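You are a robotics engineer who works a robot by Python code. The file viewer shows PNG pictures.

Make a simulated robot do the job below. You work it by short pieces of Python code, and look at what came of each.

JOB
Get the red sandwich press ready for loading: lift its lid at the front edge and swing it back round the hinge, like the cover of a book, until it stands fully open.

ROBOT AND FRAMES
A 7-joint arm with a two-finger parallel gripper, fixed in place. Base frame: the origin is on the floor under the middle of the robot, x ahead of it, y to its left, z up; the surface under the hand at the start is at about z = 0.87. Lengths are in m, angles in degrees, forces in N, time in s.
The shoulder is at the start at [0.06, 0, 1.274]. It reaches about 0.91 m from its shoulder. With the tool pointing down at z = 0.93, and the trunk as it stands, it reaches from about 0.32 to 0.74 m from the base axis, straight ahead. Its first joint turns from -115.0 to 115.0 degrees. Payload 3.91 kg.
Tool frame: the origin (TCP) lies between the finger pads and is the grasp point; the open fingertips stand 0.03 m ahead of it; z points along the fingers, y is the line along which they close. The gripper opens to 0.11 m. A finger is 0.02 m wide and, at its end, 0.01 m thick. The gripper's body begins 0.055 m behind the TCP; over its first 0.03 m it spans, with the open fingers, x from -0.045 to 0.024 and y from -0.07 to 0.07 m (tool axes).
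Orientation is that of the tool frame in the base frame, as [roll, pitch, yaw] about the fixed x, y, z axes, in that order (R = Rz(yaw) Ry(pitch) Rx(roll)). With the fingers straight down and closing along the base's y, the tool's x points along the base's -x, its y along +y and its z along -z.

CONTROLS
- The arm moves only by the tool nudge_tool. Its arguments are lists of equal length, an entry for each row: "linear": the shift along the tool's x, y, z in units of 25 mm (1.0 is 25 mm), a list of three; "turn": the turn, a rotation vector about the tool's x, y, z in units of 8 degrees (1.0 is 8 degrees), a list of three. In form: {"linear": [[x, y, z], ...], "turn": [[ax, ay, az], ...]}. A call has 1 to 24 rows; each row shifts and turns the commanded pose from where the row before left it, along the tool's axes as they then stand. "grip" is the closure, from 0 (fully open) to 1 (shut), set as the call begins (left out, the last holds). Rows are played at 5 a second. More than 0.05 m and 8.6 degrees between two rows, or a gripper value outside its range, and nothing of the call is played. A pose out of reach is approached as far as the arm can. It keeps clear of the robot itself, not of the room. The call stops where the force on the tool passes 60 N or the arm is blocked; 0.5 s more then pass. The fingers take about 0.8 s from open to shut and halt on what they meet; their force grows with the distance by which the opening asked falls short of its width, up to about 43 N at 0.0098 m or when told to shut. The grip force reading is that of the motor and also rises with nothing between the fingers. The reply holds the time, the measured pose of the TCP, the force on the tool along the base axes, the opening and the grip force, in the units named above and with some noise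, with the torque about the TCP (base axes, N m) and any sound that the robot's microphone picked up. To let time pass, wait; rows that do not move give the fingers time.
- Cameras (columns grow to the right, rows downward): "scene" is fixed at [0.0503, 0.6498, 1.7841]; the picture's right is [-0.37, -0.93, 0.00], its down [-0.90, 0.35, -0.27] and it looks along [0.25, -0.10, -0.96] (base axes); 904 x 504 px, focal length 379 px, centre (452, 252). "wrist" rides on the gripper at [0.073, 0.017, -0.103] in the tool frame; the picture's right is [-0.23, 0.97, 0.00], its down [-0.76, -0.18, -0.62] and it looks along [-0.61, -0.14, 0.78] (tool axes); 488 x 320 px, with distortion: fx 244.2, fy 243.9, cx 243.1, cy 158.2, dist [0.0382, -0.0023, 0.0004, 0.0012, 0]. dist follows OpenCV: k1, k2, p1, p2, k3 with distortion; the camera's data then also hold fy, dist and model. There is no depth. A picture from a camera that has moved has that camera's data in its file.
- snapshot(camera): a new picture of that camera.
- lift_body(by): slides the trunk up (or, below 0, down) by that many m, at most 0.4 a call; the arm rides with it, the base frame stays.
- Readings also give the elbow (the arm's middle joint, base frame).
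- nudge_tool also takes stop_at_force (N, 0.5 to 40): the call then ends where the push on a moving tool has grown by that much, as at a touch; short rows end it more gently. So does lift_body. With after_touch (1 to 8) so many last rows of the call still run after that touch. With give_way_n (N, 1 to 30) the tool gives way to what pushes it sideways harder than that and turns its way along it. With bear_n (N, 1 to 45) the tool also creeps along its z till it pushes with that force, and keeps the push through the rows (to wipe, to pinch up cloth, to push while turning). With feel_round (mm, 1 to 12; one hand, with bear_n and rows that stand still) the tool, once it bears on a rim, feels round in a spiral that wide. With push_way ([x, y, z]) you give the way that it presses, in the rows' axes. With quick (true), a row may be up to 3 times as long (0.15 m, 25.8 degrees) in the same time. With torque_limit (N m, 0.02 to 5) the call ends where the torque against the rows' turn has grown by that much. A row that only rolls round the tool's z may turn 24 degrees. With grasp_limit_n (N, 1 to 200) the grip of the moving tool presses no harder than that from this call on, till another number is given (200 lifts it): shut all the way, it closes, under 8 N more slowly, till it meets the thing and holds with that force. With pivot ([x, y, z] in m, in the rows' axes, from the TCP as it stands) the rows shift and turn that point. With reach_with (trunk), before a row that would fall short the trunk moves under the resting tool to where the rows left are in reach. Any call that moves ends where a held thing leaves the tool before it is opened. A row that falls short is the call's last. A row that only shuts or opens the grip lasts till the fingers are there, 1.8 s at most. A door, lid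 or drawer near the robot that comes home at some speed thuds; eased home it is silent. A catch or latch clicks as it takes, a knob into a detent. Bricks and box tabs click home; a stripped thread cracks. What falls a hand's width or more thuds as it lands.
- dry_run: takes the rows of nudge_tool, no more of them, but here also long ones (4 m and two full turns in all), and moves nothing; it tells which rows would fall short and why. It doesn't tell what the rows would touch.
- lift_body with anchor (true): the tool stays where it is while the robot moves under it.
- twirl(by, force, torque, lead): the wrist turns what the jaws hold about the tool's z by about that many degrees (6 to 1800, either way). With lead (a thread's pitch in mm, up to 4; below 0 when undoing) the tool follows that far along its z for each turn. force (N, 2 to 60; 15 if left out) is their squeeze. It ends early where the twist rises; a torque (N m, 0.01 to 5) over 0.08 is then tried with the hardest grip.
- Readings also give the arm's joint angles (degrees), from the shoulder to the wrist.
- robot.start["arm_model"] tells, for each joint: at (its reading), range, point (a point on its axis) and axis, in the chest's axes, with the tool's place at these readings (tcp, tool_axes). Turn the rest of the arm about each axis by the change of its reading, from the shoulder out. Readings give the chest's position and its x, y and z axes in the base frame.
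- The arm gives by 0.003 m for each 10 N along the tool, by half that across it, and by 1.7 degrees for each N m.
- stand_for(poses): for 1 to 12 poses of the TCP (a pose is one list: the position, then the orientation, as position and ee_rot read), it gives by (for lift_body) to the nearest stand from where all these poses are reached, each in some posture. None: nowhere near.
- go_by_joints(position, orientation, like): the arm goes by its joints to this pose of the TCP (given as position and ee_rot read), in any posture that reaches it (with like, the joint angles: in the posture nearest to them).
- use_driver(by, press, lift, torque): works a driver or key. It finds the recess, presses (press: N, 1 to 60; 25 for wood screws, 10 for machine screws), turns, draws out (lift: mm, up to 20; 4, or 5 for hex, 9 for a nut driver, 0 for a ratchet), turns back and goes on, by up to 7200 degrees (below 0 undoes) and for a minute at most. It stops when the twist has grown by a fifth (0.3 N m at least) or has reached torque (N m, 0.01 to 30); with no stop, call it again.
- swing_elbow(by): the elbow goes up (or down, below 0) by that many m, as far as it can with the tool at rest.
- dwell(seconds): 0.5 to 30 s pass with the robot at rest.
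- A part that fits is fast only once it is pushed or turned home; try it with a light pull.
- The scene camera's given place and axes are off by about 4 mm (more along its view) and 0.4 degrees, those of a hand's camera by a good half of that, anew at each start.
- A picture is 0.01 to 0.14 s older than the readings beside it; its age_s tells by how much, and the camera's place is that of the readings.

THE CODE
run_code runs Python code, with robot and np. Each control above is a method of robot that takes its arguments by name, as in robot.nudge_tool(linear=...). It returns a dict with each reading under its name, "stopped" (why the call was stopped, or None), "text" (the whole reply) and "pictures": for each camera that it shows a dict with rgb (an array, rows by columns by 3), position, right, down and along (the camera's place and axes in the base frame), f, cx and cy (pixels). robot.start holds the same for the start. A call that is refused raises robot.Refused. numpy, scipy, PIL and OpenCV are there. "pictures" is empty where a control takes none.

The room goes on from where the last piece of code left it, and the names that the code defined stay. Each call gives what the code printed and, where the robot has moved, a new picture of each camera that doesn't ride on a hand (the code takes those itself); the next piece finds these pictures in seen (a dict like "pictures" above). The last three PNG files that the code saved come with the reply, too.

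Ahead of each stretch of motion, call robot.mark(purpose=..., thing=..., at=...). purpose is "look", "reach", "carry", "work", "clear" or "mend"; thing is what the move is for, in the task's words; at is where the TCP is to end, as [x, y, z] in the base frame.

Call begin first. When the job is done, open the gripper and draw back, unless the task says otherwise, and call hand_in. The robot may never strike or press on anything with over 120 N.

Request:
begin()

```text
The code runs in /workdir/runs/start0.
time_s: 0.0
position: [0.1993, 0.4279, 1.4559]
ee_rot: [180.0, 0.1, 179.9]
contact_force: [0.1, 0.8, -0.3]
ft_torque: [0.01, 0.0, 0.03]
gripper_width: 0.1101
grip_force: 0.1
joint angles: [-71.6, 14.8, 0.6, 78.2, -0.2, 87.0, 72.2]
elbow: [0.1015, 0.1309, 1.6382]
trunk travel left (down, up): [-0.859, 0.131]
chest position: [0.0002, 0.0005, 1.274]
chest axes: [[1.0, 0.0, -0.0001], [0.0, 1.0, -0.0001], [0.0001, 0.0001, 1.0]]
at 0 s; pictures: scene
```

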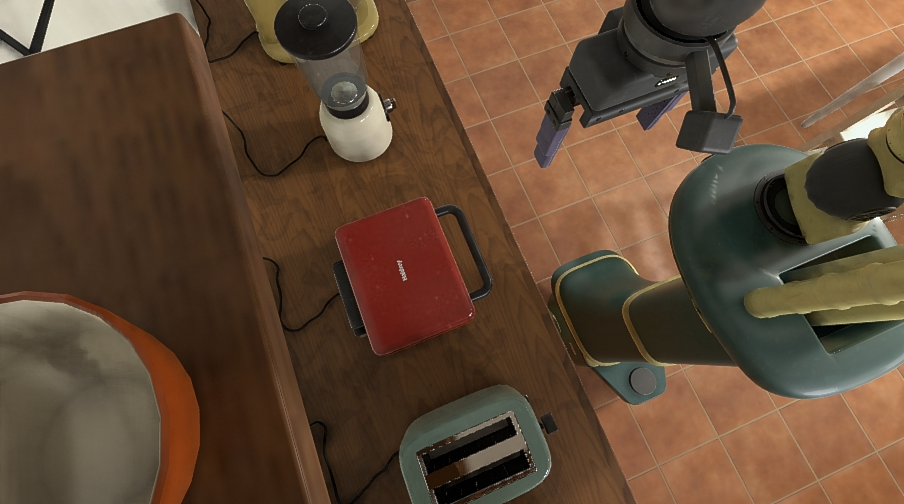

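```python
from PIL import Image
import cv2
s=robot.start
for k,v in s.items():
    if k not in('pictures','text'): print(k,v)
sc=robot.snapshot(camera='scene')['pictures']['scene']
wr=robot.snapshot(camera='wrist')['pictures']['wrist']
for p in (sc,wr): print({k:v for k,v in p.items() if k!='rgb'})
Image.fromarray(sc['rgb']).crop((290,160,540,390)).resize((1250,1150),Image.BICUBIC).save('a.png')
Image.fromarray(wr['rgb']).resize((976,640),Image.BICUBIC).save('w.png')
Image.fromarray(sc['rgb']).resize((1808,1008),Image.BICUBIC).save('s.png')
```

```text
stopped None
time_s 0.0
position [0.1993, 0.4279, 1.4559]
ee_rot [180.0, 0.1, 179.9]
contact_force [0.1, 0.8, -0.3]
ft_torque [0.01, 0.0, 0.03]
gripper_width 0.1101
grip_force 0.1
joint angles [-71.6, 14.8, 0.6, 78.2, -0.2, 87.0, 72.2]
elbow [0.1015, 0.1309, 1.6382]
trunk travel left (down, up) [-0.859, 0.131]
chest position [0.0002, 0.0005, 1.274]
chest axes [[1.0, 0.0, -0.0001], [0.0, 1.0, -0.0001], [0.0001, 0.0001, 1.0]]
arm_model {'at': [-71.62, 14.83, 0.59, 78.16, -0.16, 87.02, 72.2], 'range': [[-112.0, 112.0], [-18.0, 155.0], [-147.0, 147.0], [2.0, 147.0], [-164.0, 164.0], [-115.0, 115.0], [-172.0, 172.0]], 'point': [[0.0599, -0.0001, -0.0998], [0.0599, -0.0002, 0.0002], [0.0693, 0.0281, 0.1129], [0.1023, 0.1287, 0.3662], [0.1334, 0.2253, 0.3985], [0.198, 0.4267, 0.3875], [0.198, 0.4267, 0.3175]], 'axis': [[0.0001, 0.0001, -1.0], [-0.949, 0.3153, -0.0001], [0.0806, 0.2428, 0.9667], [-0.9521, 0.3058, 0.0026], [0.3053, 0.9508, -0.052], [-0.9521, 0.3057, -0.0002], [0.0002, 0.0, -1.0]], 'slides': [False, False, False, False, False, False, False], 'tcp': [0.1981, 0.4267, 0.1825], 'tool_axes': [[-1.0, 0.0, -0.0002], [0.0, 1.0, 0.0], [0.0002, 0.0, -1.0]]}
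{'position': array([0.0503, 0.6498, 1.7841]), 'right': array([-0.3679, -0.9299,  0.    ]), 'down': array([-0.895 ,  0.3541, -0.2714]), 'along': array([ 0.2523, -0.0998, -0.9625]), 'f': 378.6, 'cx': 452.0, 'cy': 252.0, 'age_s': 0.033}
{'position': array([0.1248, 0.4453, 1.5591]), 'right': array([ 2.267e-01,  9.739e-01, -3.000e-04]), 'down': array([ 0.7617, -0.1771,  0.6232]), 'along': array([ 0.607 , -0.1414, -0.782 ]), 'f': 244.2, 'cx': 243.1, 'cy': 158.2, 'fy': 243.9, 'dist': array([ 0.0382, -0.0023,  0.0004,  0.0012,  0.    ]), 'model': 'radial', 'age_s': 0.018}
at 0 s; pictures: a.png, w.png, s.png
```

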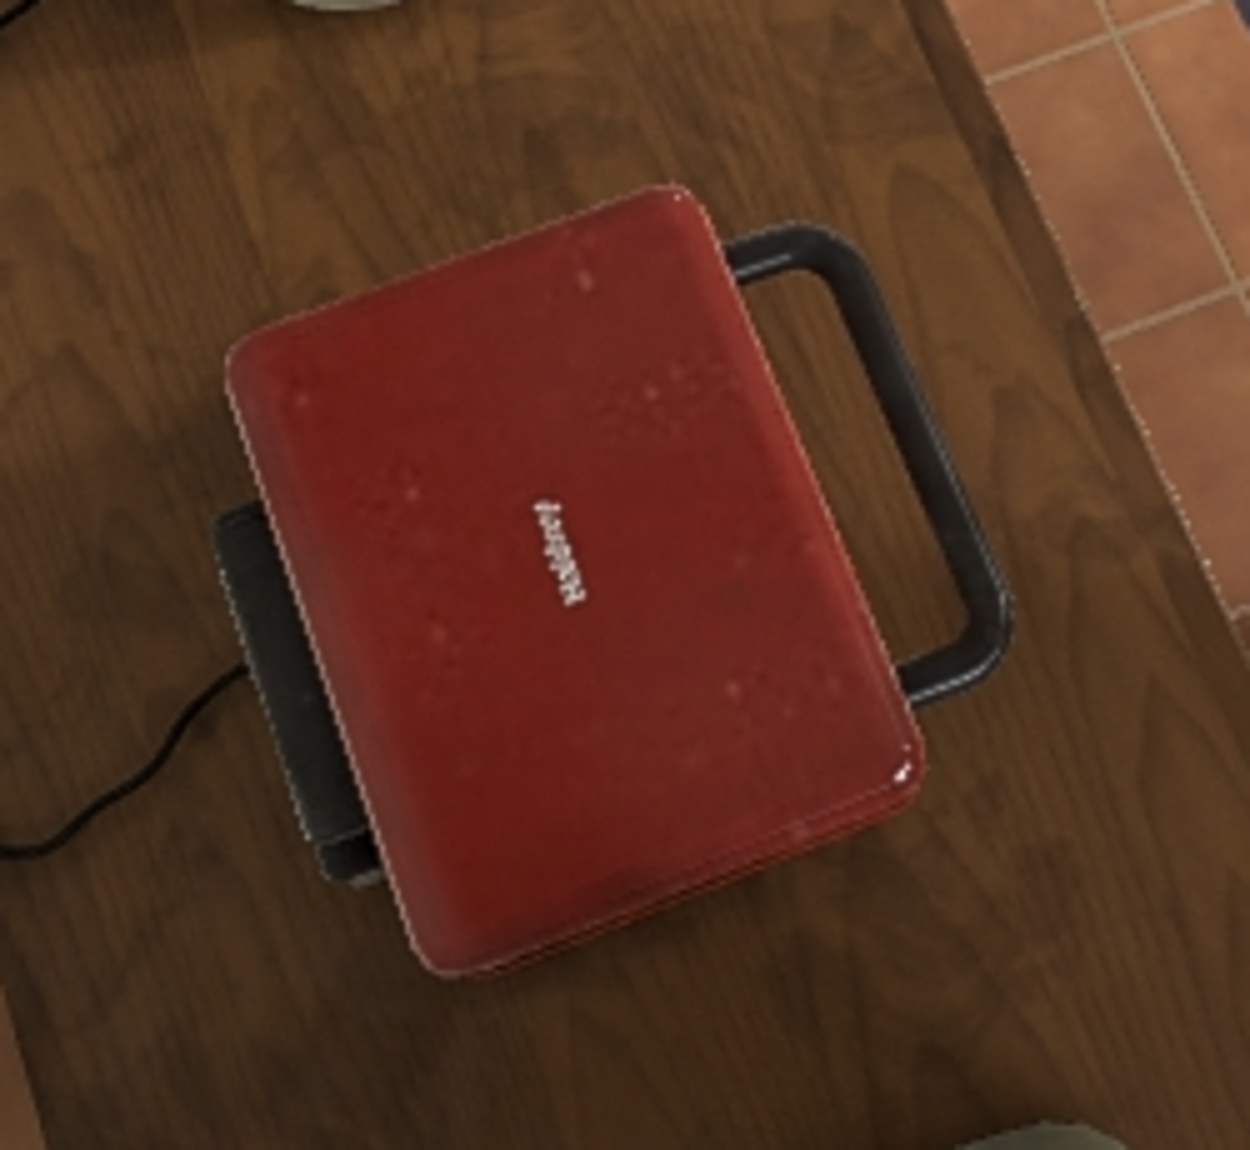

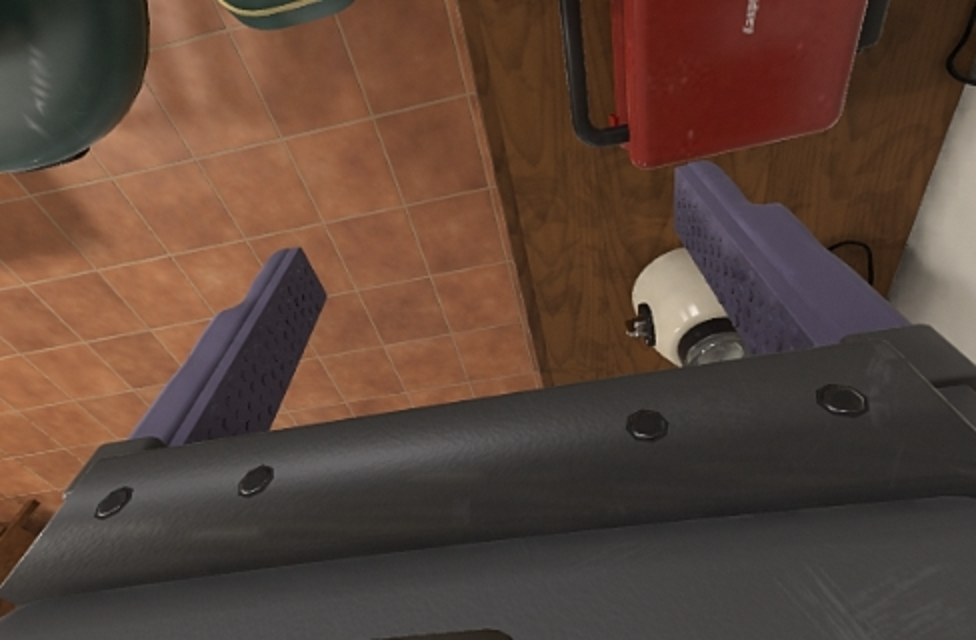

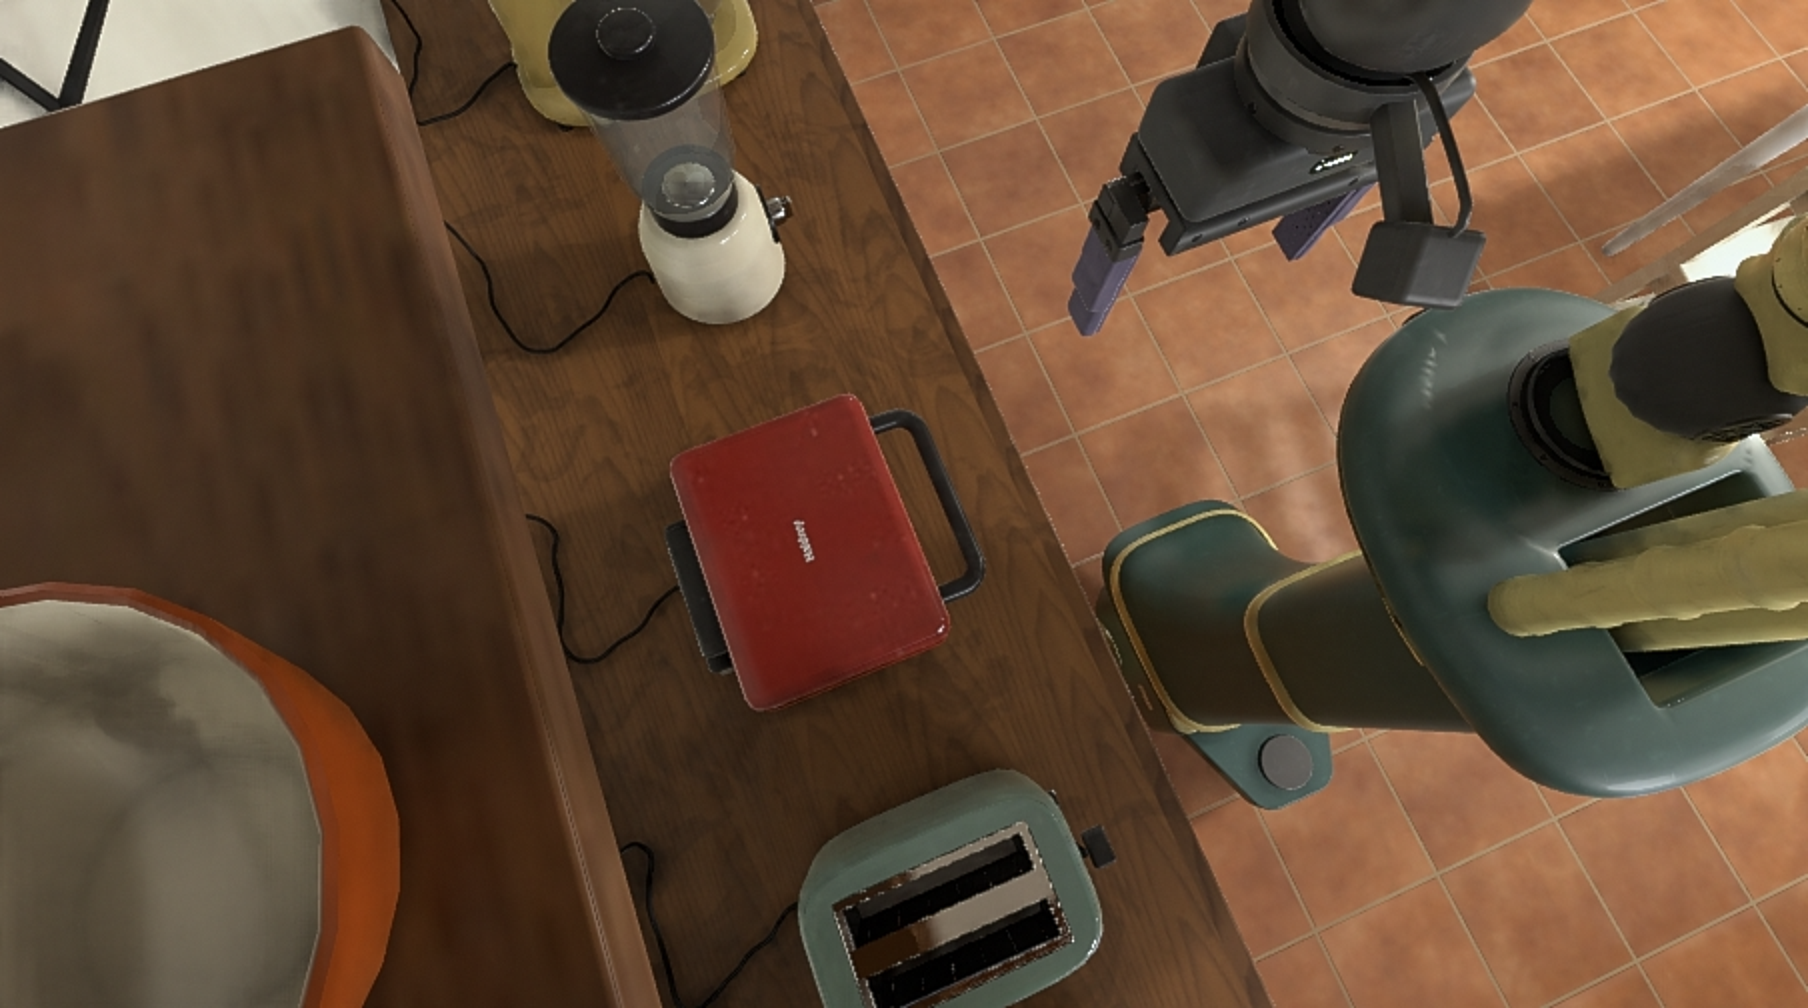

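```python
from scipy.spatial.transform import Rotation as Rot
np.set_printoptions(precision=4,suppress=True)
def ray(p,u,v):
    if 'dist' in p:
        K=np.array([[p['f'],0,p['cx']],[0,p['fy'],p['cy']],[0,0,1.]])
        x,y=cv2.undistortPoints(np.array([[[u,v]]],float),K,np.array(p['dist'],float))[0,0]
    else:
        x,y=(u-p['cx'])/p['f'],(v-p['cy'])/p['f']
    d=np.array(p['right'])*x+np.array(p['down'])*y+np.array(p['along'])
    return np.array(p['position']),d/np.linalg.norm(d)
def onz(p,u,v,z):
    o,d=ray(p,u,v); return o+d*(z-o[2])/d[2]
def tri(*obs):
    A=np.zeros((3,3));b=np.zeros(3);rs=[ray(*o) for o in obs]
    for o,d in rs:
        M=np.eye(3)-np.outer(d,d);A+=M;b+=M@o
    X=np.linalg.solve(A,b)
    return X,[float(np.linalg.norm(np.cross(X-o,d))) for o,d in rs]
def proj(p,X):
    X=np.atleast_2d(X)-np.array(p['position'])
    c=np.stack([X@p['right'],X@p['down'],X@p['along']],1)
    if 'dist' in p:
        K=np.array([[p['f'],0,p['cx']],[0,p['fy'],p['cy']],[0,0,1.]])
        return cv2.projectPoints(c,np.zeros(3),np.zeros(3),K,np.array(p['dist'],float))[0][:,0]
    return np.stack([p['cx']+p['f']*c[:,0]/c[:,2],p['cy']+p['f']*c[:,1]/c[:,2]],1)
def crop(p,box,k,name,gamma=1):
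    a=p['rgb']
    if gamma!=1: a=(255*(a/255.)**gamma).astype(np.uint8)
    im=Image.fromarray(a).crop(box); im.resize((im.width*k,im.height*k),Image.BICUBIC).save(name)
sc0,wr0=sc,wr
crop(wr,(260,0,470,110),6,'w.png',0.7)
A=lambda x,y:(290+x/5,160+y/5)
print('handle corner',tri((sc,*A(828,252)),(wr,586/2,134/2)))
print('lid front corner',tri((sc,*A(680,190)),(wr,637/2,164/2)))
print('lid rear corner',tri((sc,*A(232,355)),(wr,836/2,123/2)))
print('hinge end',tri((sc,*A(218,522)),(wr,876/2,43/2)))
print('blender knob',tri((sc,785/2,208/2),(wr,632/2,327/2)))
for u,v in [(407,0),(480,170),(547,305),(637,503)]: print('edge',onz(sc,u,v,0.87))
for u,v in [(458/2,2),(542/2,385/2)]: print('edge w',onz(wr,u,v,0.87))
for u,v in [(965/2,88/2),(890/2,300/2)]: print('wall w',onz(wr,u,v,0.87))
for z in (1.3,1.4,1.5,1.6):
  print(z,[onz(sc,u,v,z) for u,v in [(180,14),(198,38),(330,500),(310,500)]])
```

```text
handle corner (array([0.3528, 0.5185, 0.9531]), [0.006353609428548943, 0.006353609428548915])
lid front corner (array([0.4  , 0.574, 0.968]), [0.007639033810929353, 0.007639033810929405])
lid rear corner (array([0.396 , 0.7891, 0.981 ]), [0.005009267970080779, 0.005009267970080725])
hinge end (array([0.3265, 0.8191, 0.9686]), [0.00714456436696216, 0.0071445643669621065])
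blender knob (array([0.6971, 0.5612, 0.9331]), [0.007563721050202631, 0.00756372105020258])
edge [1.0929 0.3868 0.87  ]
edge [0.474  0.4017 0.87  ]
edge [0.082  0.3907 0.87  ]
edge [-0.3664  0.3942  0.87  ]
edge w [0.191  0.3952 0.87  ]
edge w [0.8588 0.3905 0.87  ]
wall w [0.4342 0.9993 0.87  ]
wall w [0.7809 1.0021 0.87  ]
1.3 [array([0.7101, 0.8611, 1.3   ]), array([0.6516, 0.8436, 1.3   ]), array([-0.0412,  0.8331,  1.3   ]), array([-0.0329,  0.854 ,  1.3   ])]
1.4 [array([0.5738, 0.8175, 1.4   ]), array([0.5274, 0.8036, 1.4   ]), array([-0.0223,  0.7953,  1.4   ]), array([-0.0157,  0.8118,  1.4   ])]
1.5 [array([0.4375, 0.7738, 1.5   ]), array([0.4032, 0.7635, 1.5   ]), array([-0.0034,  0.7574,  1.5   ]), array([0.0015, 0.7696, 1.5   ])]
1.6 [array([0.3012, 0.7302, 1.6   ]), array([0.279 , 0.7235, 1.6   ]), array([0.0155, 0.7195, 1.6   ]), array([0.0187, 0.7274, 1.6   ])]
at 0 s; pictures: w.png
```

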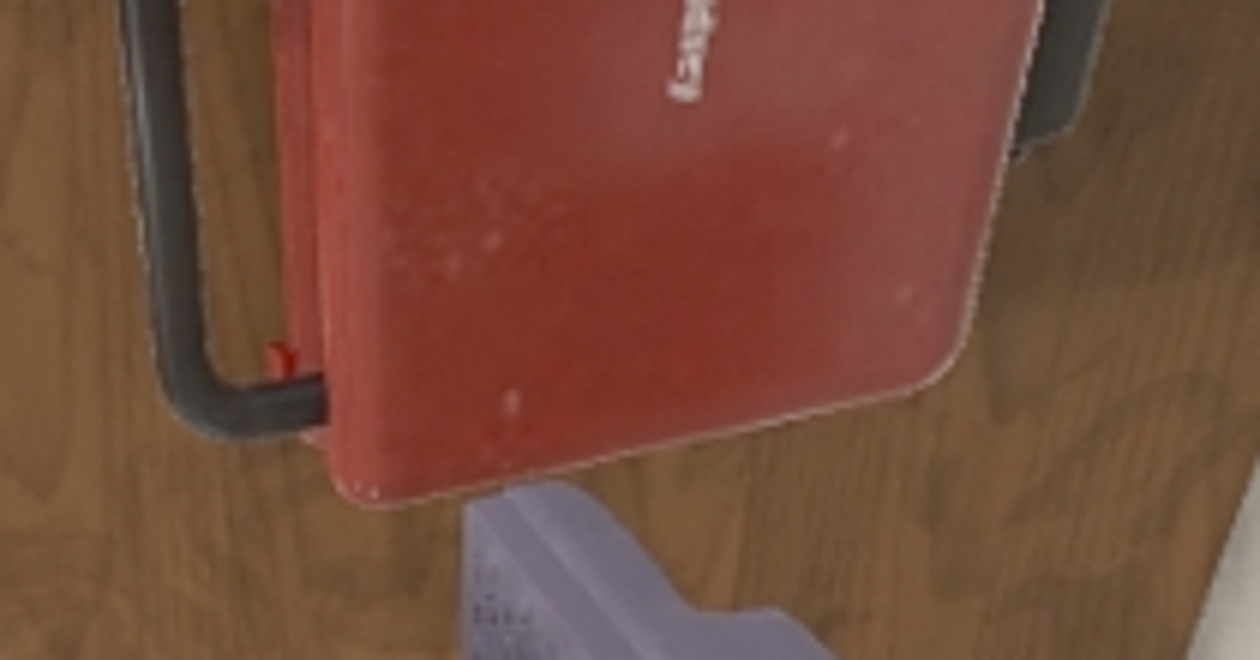

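```python
from scipy.spatial.transform import Slerp
for z in (0.94,0.955,0.97):
    print(z,'bar',onz(sc,*A(858,300),z),onz(sc,*A(985,580),z),'hinge',onz(sc,*A(245,515),z),onz(sc,*A(345,840),z))
def Rof(r): return Rot.from_euler('xyz',r['ee_rot'],degrees=True)
def Rtool(phi,yaw=0):
    f=np.radians(phi)
    M=np.array([[-1,0,0],[0,np.sin(f),np.cos(f)],[0,np.cos(f),-np.sin(f)]]).T
    return Rot.from_euler('z',yaw,degrees=True)*Rot.from_matrix(M)
def rows(p0,R0,poses):
    L=[];T=[];p=np.array(p0,float);R=R0
    for q,Q in poses:
        L.append((R.inv().apply(np.array(q)-p)/0.025).tolist())
        T.append(((R.inv()*Q).as_rotvec(degrees=True)/8).tolist())
        p=np.array(q,float);R=Q
    return dict(linear=L,turn=T)
def line(p0,R0,p1,R1,n,ease=True):
    sl=Slerp([0,1],Rot.concatenate([R0,R1]));out=[]
    for i in range(1,n+1):
        t=i/n
        if ease: t=0.5*t+0.5*(3*t*t-2*t**3)
        t=min(t,1)
        out.append((np.array(p0)*(1-t)+np.array(p1)*t,sl(t)))
    return out
cur=robot.start
H=np.array([0.255,0.81,0.95]);rad=0.30
ps=[([0.22,0.42,1.29],Rtool(40)),([0.255,0.445,1.0],Rtool(35)),([0.255,0.51,0.955],Rtool(35))]
for th in range(10,121,10):
    t=np.radians(th);ps.append((H+rad*np.array([0,-np.cos(t),np.sin(t)]),Rtool(35)))
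print(robot.dry_run(**rows(cur['position'],Rof(cur),ps))['text'])
def wcam(p,R):
    d=dict(wr0);R0=Rof(robot.start)
    for k in('right','down','along'): d[k]=R.apply(R0.inv().apply(wr0[k]))
    d['position']=np.array(p)+R.apply([0.073,0.017,-0.103]);return d
pts=[[0.40,0.76,1.5],[0.52,0.8,1.41],[0.3,0.76,1.5],[0.3,1.0,1.5],[0.3,1.0,1.35],[0.35,0.51,0.955],[0.25,0.51,0.955],[0.33,0.82,0.96]]
for p,ph in [([0.21,0.42,1.33],40),([0.22,0.42,1.29],35),([0.22,0.42,1.2],35),([0.255,0.445,1.0],35)]:
    print(p,ph,proj(wcam(p,Rtool(ph)),pts).round().tolist())
```

```text
0.94 bar [0.3365 0.5121 0.94  ] [0.1895 0.5091 0.94  ] hinge [0.3427 0.8134 0.94  ] [0.1856 0.8156 0.94  ]
0.955 bar [0.3315 0.5145 0.955 ] [0.187  0.5116 0.955 ] hinge [0.3375 0.8105 0.955 ] [0.1832 0.8126 0.955 ]
0.97 bar [0.3264 0.517  0.97  ] [0.1845 0.5141 0.97  ] hinge [0.3323 0.8075 0.97  ] [0.1808 0.8097 0.97  ]
would fall short: row 13, 14, 15 (row 13: the arm is stretched; short by 0.023 m and 0.0 degrees; no clear posture reaches the last pose from here; with reach_with the robot looks for a place from which the rows are in reach)
[0.21, 0.42, 1.33] 40 [[560.0, 145.0], [443.0, 174.0], [620.0, 62.0], [603.0, -6.0], [461.0, 9.0], [146.0, 133.0], [119.0, 85.0], [244.0, 62.0]]
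[0.22, 0.42, 1.29] 35 [[578.0, 133.0], [451.0, 168.0], [645.0, 44.0], [594.0, -16.0], [455.0, 3.0], [140.0, 140.0], [108.0, 89.0], [237.0, 63.0]]
[0.22, 0.42, 1.2] 35 [[736.0, 146.0], [527.0, 181.0], [878.0, 34.0], [720.0, -33.0], [530.0, -7.0], [171.0, 150.0], [141.0, 92.0], [268.0, 62.0]]
[0.255, 0.445, 1.0] 35 [[281.0, 162.0], [884.0, 232.0], [-117287.0, 11589.0], [1214.0, -113.0], [871.0, -87.0], [265.0, 176.0], [242.0, 81.0], [362.0, 45.0]]
at 0 s; pictures: scene
```

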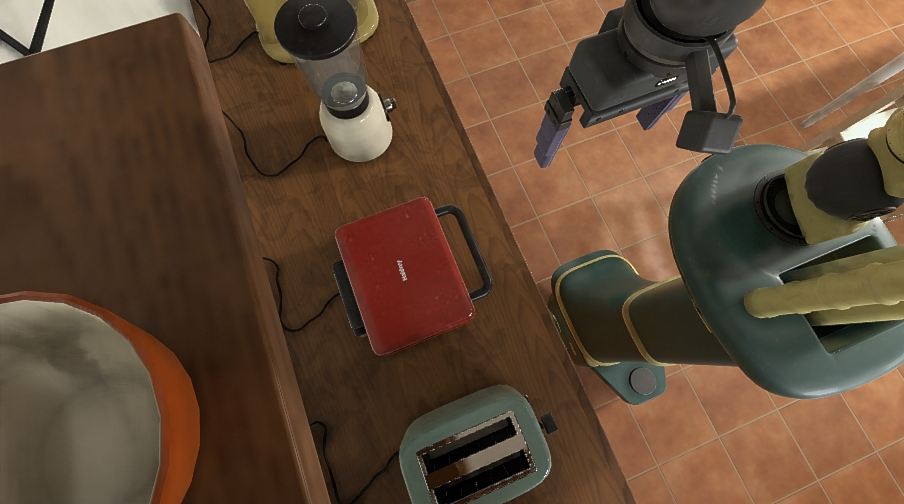

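```python
H=np.array([0.21,0.81,0.95])
ps=[([0.206,0.437,1.17],Rtool(44)),([0.21,0.446,1.0],Rtool(35)),([0.21,0.512,0.955],Rtool(35))]
for th in [10,20,30,40,50,60,70,80,90,95,100,105,110,115]:
    t=np.radians(th);R=Rtool(np.interp(th,[0,50,105],[35,35,8]));ps.append((H+rad*np.array([0,-np.cos(t),np.sin(t)])-R.apply([0,0,0.01]),R))
d=robot.dry_run(**rows(cur['position'],Rof(cur),ps))['text'];print(d)
def show(r): print(r['stopped'],r['time_s'],r['position'],r['ee_rot'],'F',r['contact_force'],'T',r['ft_torque'],'w',r['gripper_width'],r['grip_force'],r['joint angles'])
robot.mark(purpose='reach',thing='handle at the front edge of the sandwich press lid',at=[0.21,0.512,0.955])
cur=robot.nudge_tool(**rows(cur['position'],Rof(cur),line(cur['position'],Rof(cur),*ps[0],9)),grip=0.5);show(cur)
wr1=robot.snapshot(camera='wrist')['pictures']['wrist'];sc1=robot.snapshot(camera='scene')['pictures']['scene'];r1=cur
crop(wr1,(0,0,488,320),3,'w.png',0.8)
```

```text
would fall short: row 16, 17 (row 16: the arm is stretched; short by 0.012 m and 0.0 degrees; no clear posture reaches the last pose from here; with reach_with the robot looks for a place from which the rows are in reach)
None 2.9 [0.2059, 0.4368, 1.1703] [133.7, -0.3, -180.0] F [-0.1, -0.4, -1.0] T [-0.04, -0.04, -0.01] w 0.0551 0.1 [-13.1, 47.4, 66.0, 138.5, 32.5, -31.3, 17.8]
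at 3 s; pictures: scene, w.png
```

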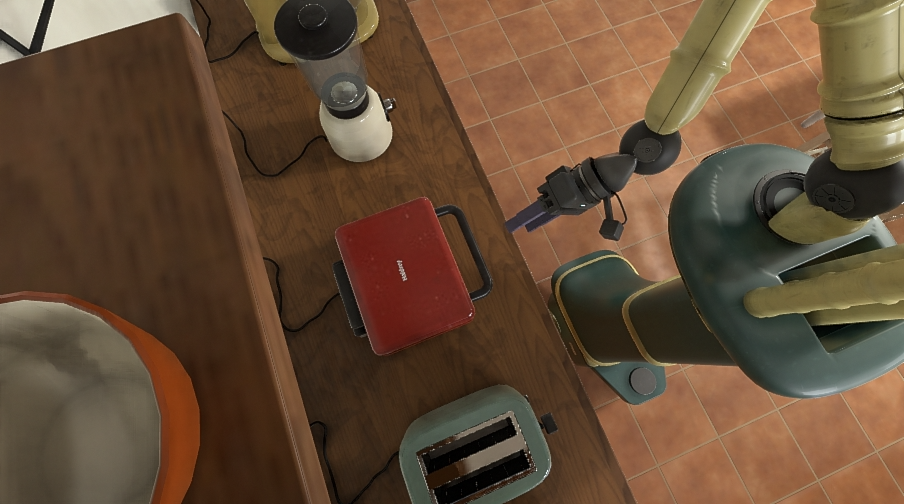

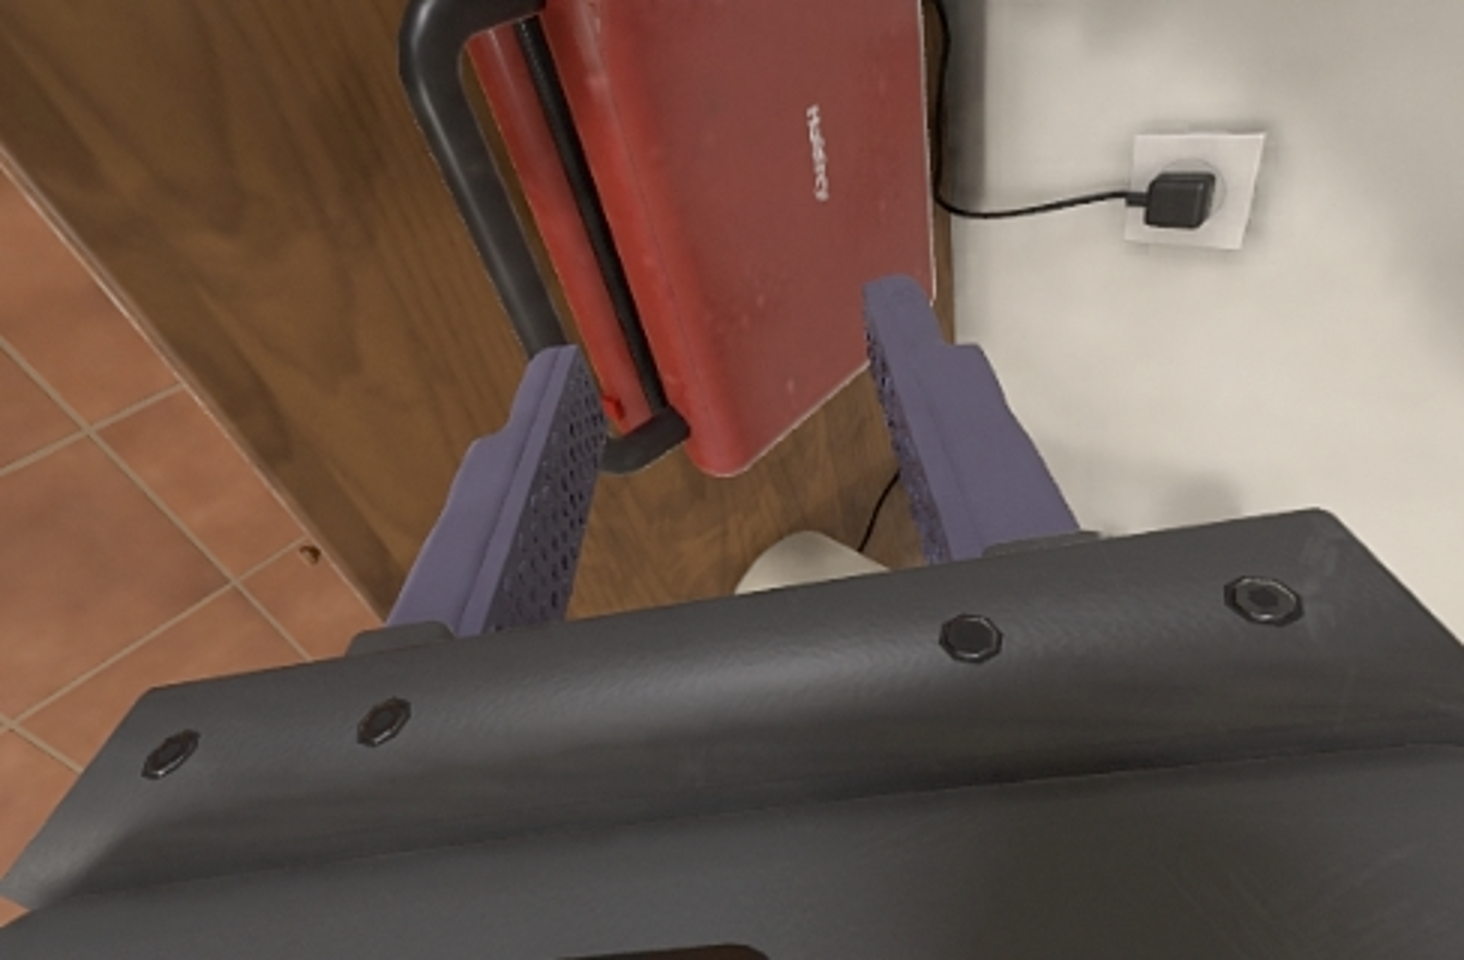

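```python
# pixel helper: centre of upscaled pixel -> original coordinates
def P(x,y,k,ox=0,oy=0): return (ox+(x+.5)/k-.5,oy+(y+.5)/k-.5)
S=lambda x,y:(sc0,*P(x,y,5,290,160)); W0=lambda x,y:(wr0,*P(x,y,6,260,0)); W1=lambda x,y:(wr1,*P(x,y,3))
print('spot',tri(S(585,280),W0(512,402),W1(791,386)),tri(W0(512,402),W1(791,386)))
print('logo end',tri(S(545,503),W0(685,98),W1(822,200)),tri(W0(685,98),W1(822,200)))
print('lamp',tri(W0(280,352),W1(613,405)))
print('root',tri(S(733,263),W0(326,398),W1(680,425)))
def onx(o,x):
    p,d=ray(*o);return p+d*(x-p[0])/d[0]
for z in (0.94,0.95,0.96,0.97):
    print(z,'S',onz(*S(858,300),z),onz(*S(985,580),z),'W0',onz(*W0(152,10),z),onz(*W0(180,340),z),'W1',onz(*W1(441,110),z),onz(*W1(538,330),z))
print('dia',np.linalg.norm(onz(*S(890,430),.955)-onz(*S(932,412),.955)))
crop(wr1,(120,0,260,170),7,'w.png',0.7)
crop(sc1,(480,170,600,260),8,'a.png',0.8)
R=Rof(r1)
print('tips',(proj(sc1,[np.array(r1['position'])+R.apply([x,y,0.03]) for y in(0.0275,0.0375,-0.0275,-0.0375) for x in (-.01,.01)])-[480,170]+.5)*8)
```

```text
spot (array([0.3675, 0.6313, 0.9851]), [0.008449307868984509, 0.00588623989475239, 0.0031000010979189085]) (array([0.3596, 0.6276, 0.9902]), [0.0004651415431999574, 0.0004651415432000952])
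logo end (array([0.2764, 0.6818, 0.9872]), [0.007910790500335814, 0.005304719681284432, 0.0026741967383306195]) (array([0.2716, 0.6797, 0.9889]), [0.0010655013145012015, 0.0010655013145012423])
lamp (array([0.3481, 0.5565, 0.9133]), [0.001781896039412102, 0.0017818960394121316])
root (array([0.3592, 0.5653, 0.9609]), [0.009413533169370703, 0.006535378016068908, 0.002918412536978109])
0.94 S [0.3378 0.5126 0.94  ] [0.1907 0.5096 0.94  ] W0 [0.2103 0.516  0.94  ] [0.3234 0.5142 0.94  ] W1 [0.1756 0.519  0.94  ] [0.2742 0.5187 0.94  ]
0.95 S [0.3344 0.5142 0.95  ] [0.189  0.5112 0.95  ] W0 [0.2089 0.5149 0.95  ] [0.3202 0.513  0.95  ] W1 [0.1743 0.5145 0.95  ] [0.2698 0.5142 0.95  ]
0.96 S [0.331  0.5158 0.96  ] [0.1874 0.5129 0.96  ] W0 [0.2075 0.5138 0.96  ] [0.317  0.5119 0.96  ] W1 [0.173  0.5099 0.96  ] [0.2653 0.5097 0.96  ]
0.97 S [0.3276 0.5174 0.97  ] [0.1857 0.5146 0.97  ] W0 [0.2061 0.5126 0.97  ] [0.3138 0.5108 0.97  ] W1 [0.1717 0.5054 0.97  ] [0.2609 0.5051 0.97  ]
dia 0.021183383433991388
tips [[242.3118 462.6429]
 [280.5239 544.9279]
 [217.4753 462.4201]
 [255.9447 545.6887]
 [369.1203 463.7803]
 [405.9466 541.0455]
 [390.5416 463.9724]
 [427.1219 540.39  ]]
at 3 s; pictures: w.png, a.png
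```

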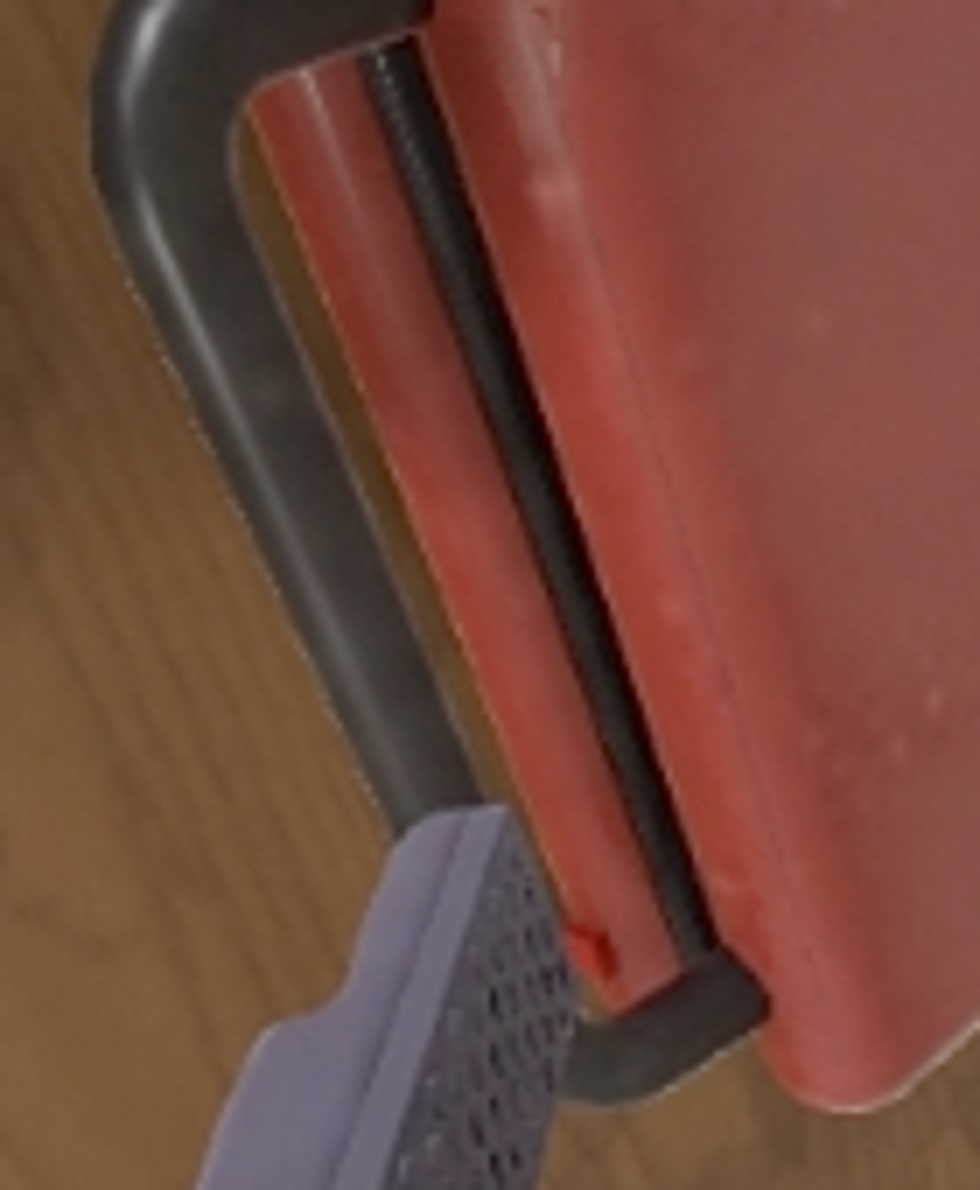

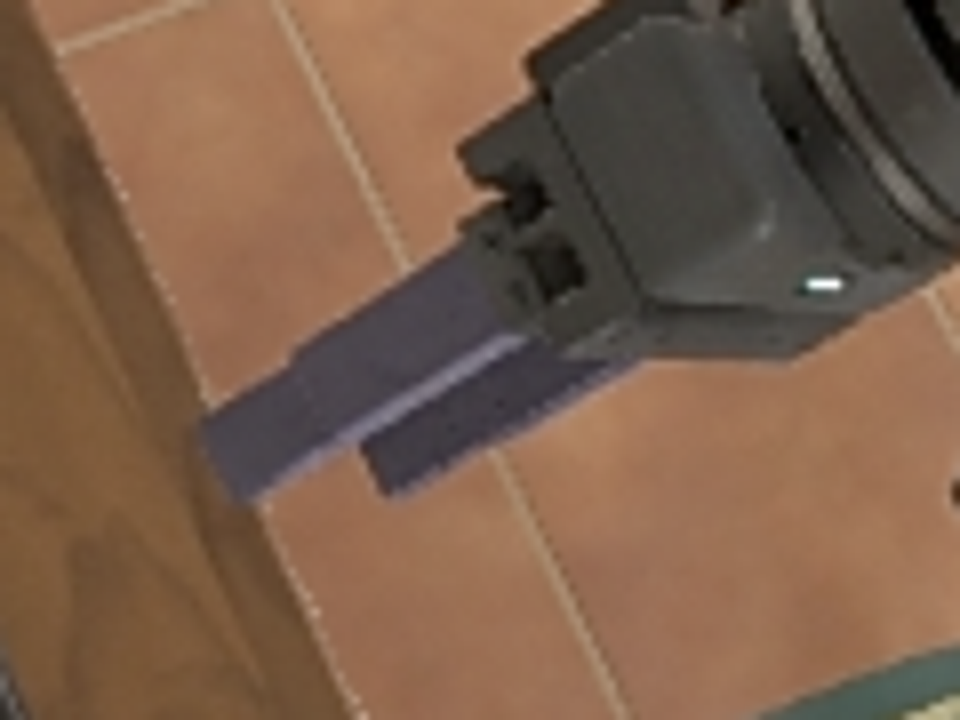

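```python
B0=np.array([0.203,0.5135,0.952]);Rg=Rtool(35)
pre=B0-Rg.apply([0,0,0.062])
robot.mark(purpose='reach',thing='handle at the front edge of the sandwich press lid',at=(B0-Rg.apply([0,0,0.005])).tolist())
cur=robot.nudge_tool(**rows(cur['position'],Rof(cur),line(cur['position'],Rof(cur),pre,Rg,7)));show(cur)
wr2=robot.snapshot(camera='wrist')['pictures']['wrist'];sc2=robot.snapshot(camera='scene')['pictures']['scene'];r2=cur
def overlay(p,pts,k,name,box=None,gamma=.8):
    a=(255*(p['rgb']/255.)**gamma).astype(np.uint8)
    if box is None: box=(0,0,a.shape[1],a.shape[0])
    a=cv2.resize(a[box[1]:box[3],box[0]:box[2]],None,fx=k,fy=k,interpolation=cv2.INTER_CUBIC)
    for u,v in (proj(p,np.array(pts,float))-box[:2]+.5)*k: 
        if abs(u)<1e4 and abs(v)<1e4: cv2.circle(a,(int(u),int(v)),3,(0,255,0),-1)
    Image.fromarray(a).save(name)
overlay(wr2,[[x,B0[1],B0[2]] for x in np.arange(0.163,0.33,0.02)],3,'w.png')
```

```text
None 4.8 [0.2031, 0.4625, 0.985] [125.4, 0.4, -179.8] F [0.1, 0.1, 0.2] T [0.0, 0.03, -0.01] w 0.0551 0.1 [-18.8, 85.3, 51.2, 130.4, -1.2, -52.9, 15.5]
at 5 s; pictures: scene, w.png
```

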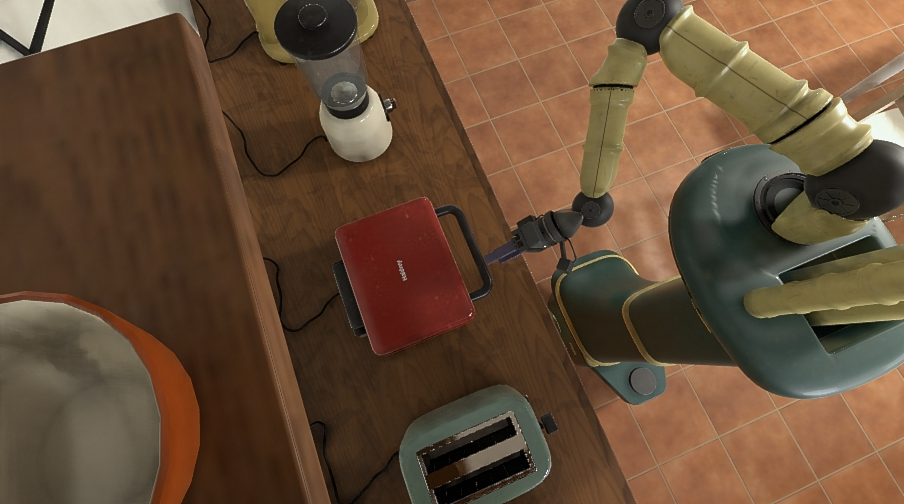

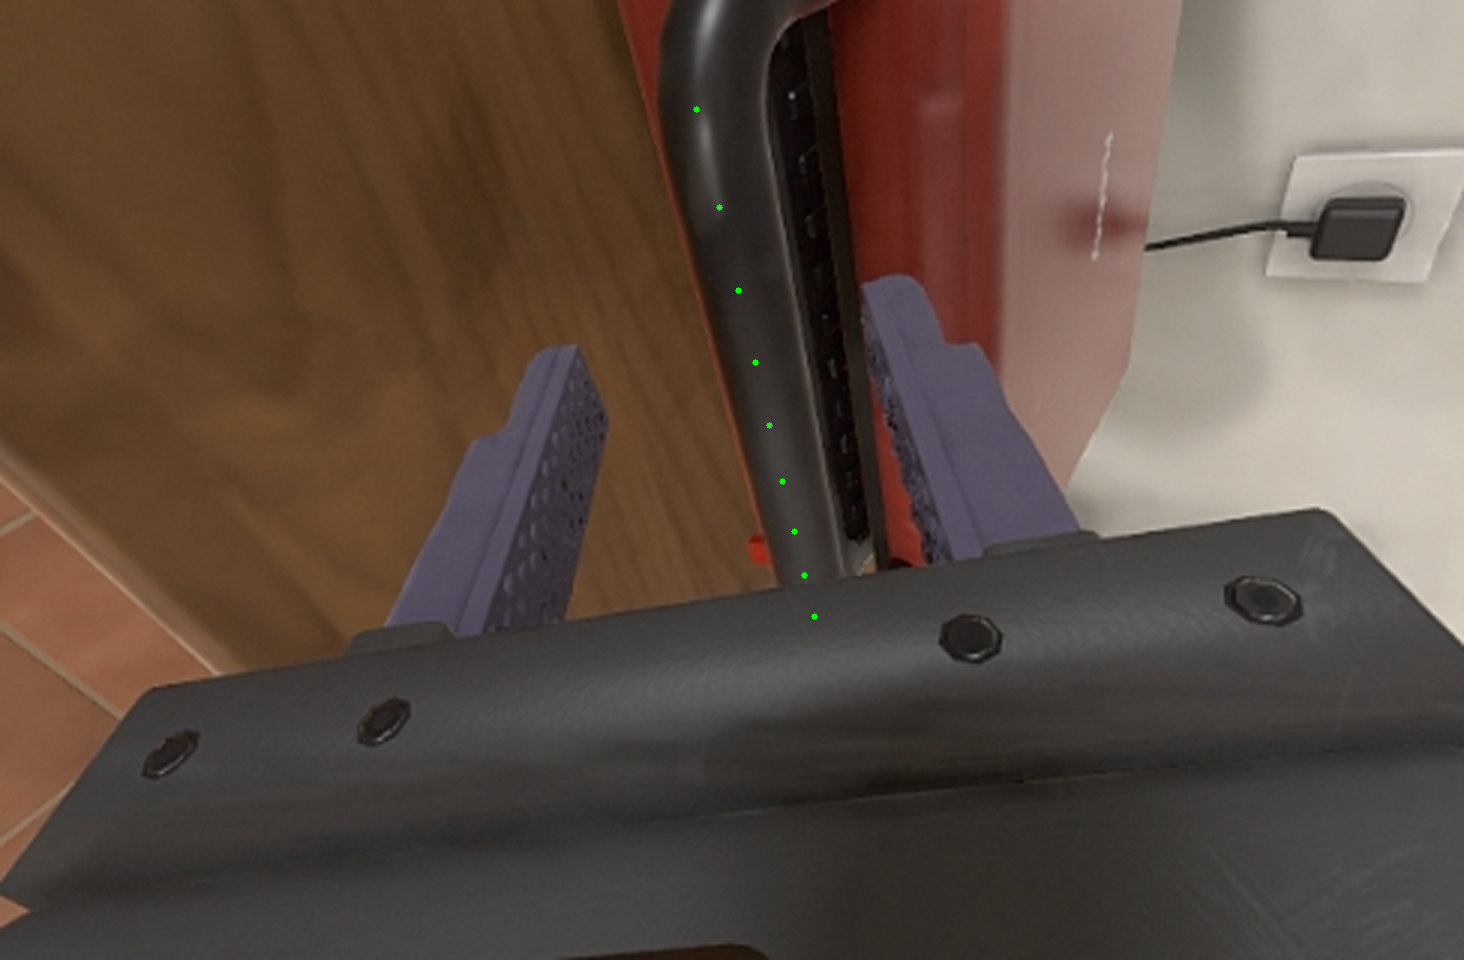

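```python
W2=lambda x,y:(wr2,*P(x,y,3))
for z in (0.95,0.953,0.956,0.96):
    print(z,'W2',onz(*W2(738,250),z),onz(*W2(798,510),z),'W1',onz(*W1(441,110),z),onz(*W1(538,330),z))
print('lamp',tri(W0(280,352),W1(613,405),W2(758,549)))
print('logo',tri(W0(685,98),W1(822,200),W2(1095,259)),tri(W1(812,107),W2(1109,134)))
print('front mark',tri(W1(596,82),W2(940,102)))
def ony(o,y):
    p,d=ray(*o);return p+d*(y-p[1])/d[1]
print('lid lower edge',ony(W2(845,200),.565),'gap',ony(W2(805,200),.572),ony(W1(570,150),.572))
s_=robot.snapshot(camera='wrist');print({k:v for k,v in s_.items() if k!='pictures'});print(wr2['position'],s_['pictures']['wrist']['position'])
crop(sc0,(320,245,390,350),11,'a.png',0.55)
```

```text
0.95 W2 [0.1957 0.5192 0.95  ] [0.2807 0.52   0.95  ] W1 [0.1743 0.5145 0.95  ] [0.2698 0.5142 0.95  ]
0.953 W2 [0.1939 0.5156 0.953 ] [0.2766 0.5164 0.953 ] W1 [0.1739 0.5131 0.953 ] [0.2684 0.5128 0.953 ]
0.956 W2 [0.1921 0.512  0.956 ] [0.2724 0.5128 0.956 ] W1 [0.1735 0.5118 0.956 ] [0.2671 0.5115 0.956 ]
0.96 W2 [0.1897 0.5071 0.96  ] [0.2669 0.5079 0.96  ] W1 [0.173  0.5099 0.96  ] [0.2653 0.5097 0.96  ]
lamp (array([0.3575, 0.5614, 0.8928]), [0.0036178435830565396, 0.005412522475814927, 0.003689833713854145])
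logo (array([0.2713, 0.6789, 0.9902]), [0.001247446582031976, 0.0010042999087682102, 0.0003729152047870839]) (array([0.2264, 0.6806, 0.9905]), [7.592140944012874e-05, 7.592140944010893e-05])
front mark (array([0.1805, 0.5673, 0.9799]), [0.0004540172588376943, 0.0004540172588376817])
lid lower edge [0.2023 0.565  0.9529] gap [0.2053 0.572  0.9353] [0.2093 0.572  0.9362]
{'stopped': None, 'text': 'taken', 'taken': ''}
[0.1299 0.3882 1.059 ] [0.1299 0.3882 1.059 ]
at 5 s; pictures: a.png
```

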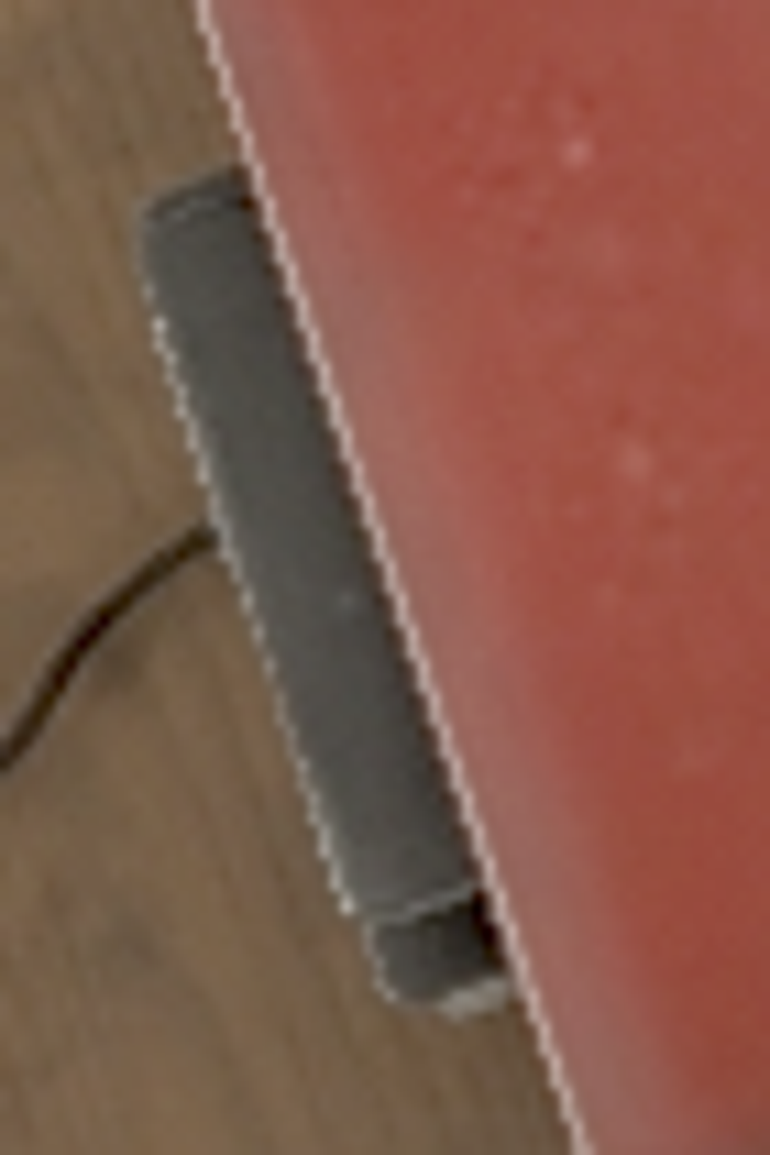

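```python
B0=np.array([0.203,0.5122,0.956])
g=B0-Rg.apply([0,0,0.004])
robot.mark(purpose='reach',thing='handle at the front edge of the sandwich press lid',at=g.tolist())
cur=robot.nudge_tool(**rows(cur['position'],Rof(cur),line(cur['position'],Rof(cur),g,Rg,4)));show(cur)
if cur['stopped'] is None and np.linalg.norm(cur['contact_force'])<3:
    cur=robot.nudge_tool(linear=[[0,0,0]],turn=[[0,0,0]],grip=1,grasp_limit_n=9);show(cur)
print(g);print(cur['text'])
wr3=robot.snapshot(camera='wrist')['pictures']['wrist'];sc3=robot.snapshot(camera='scene')['pictures']['scene'];r3=cur
overlay(wr3,[[x,B0[1],B0[2]] for x in np.arange(0.163,0.33,0.02)],3,'w.png')
```

```text
None 6.0 [0.203, 0.5082, 0.9586] [125.2, -0.1, -179.9] F [0.5, 0.6, -0.2] T [-0.02, -0.03, 0.01] w 0.0551 0.0 [-23.1, 89.2, 52.2, 120.3, -0.3, -48.5, 14.7]
None 9.2 [0.2033, 0.508, 0.9593] [125.0, 0.0, -179.8] F [-0.1, -0.4, 0.0] T [-0.06, -0.02, 0.03] w 0.0218 10.4 [-23.0, 89.4, 52.1, 120.5, -0.8, -48.7, 14.7]
[0.203  0.5089 0.9583]
time_s: 9.2
position: [0.2033, 0.508, 0.9593]
ee_rot: [125.0, 0.0, -179.8]
contact_force: [-0.1, -0.4, 0.0]
mean force: [-0.24, -0.18, 0.08]
ft_torque: [-0.06, -0.02, 0.03]
gripper_width: 0.0218
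grip_force: 10.4
joint angles: [-23.0, 89.4, 52.1, 120.5, -0.8, -48.7, 14.7]
elbow: [0.4062, 0.1802, 1.2527]
joints allow a turn about the tool's z of: [70.0, -290.0]
trunk travel left (down, up): [-0.859, 0.131]
chest position: [0.0009, 0.0003, 1.2737]
chest axes: [[1.0, 0.0, -0.0002], [0.0, 1.0, -0.0002], [0.0002, 0.0002, 1.0]]
at 9 s; pictures: scene, w.png
```

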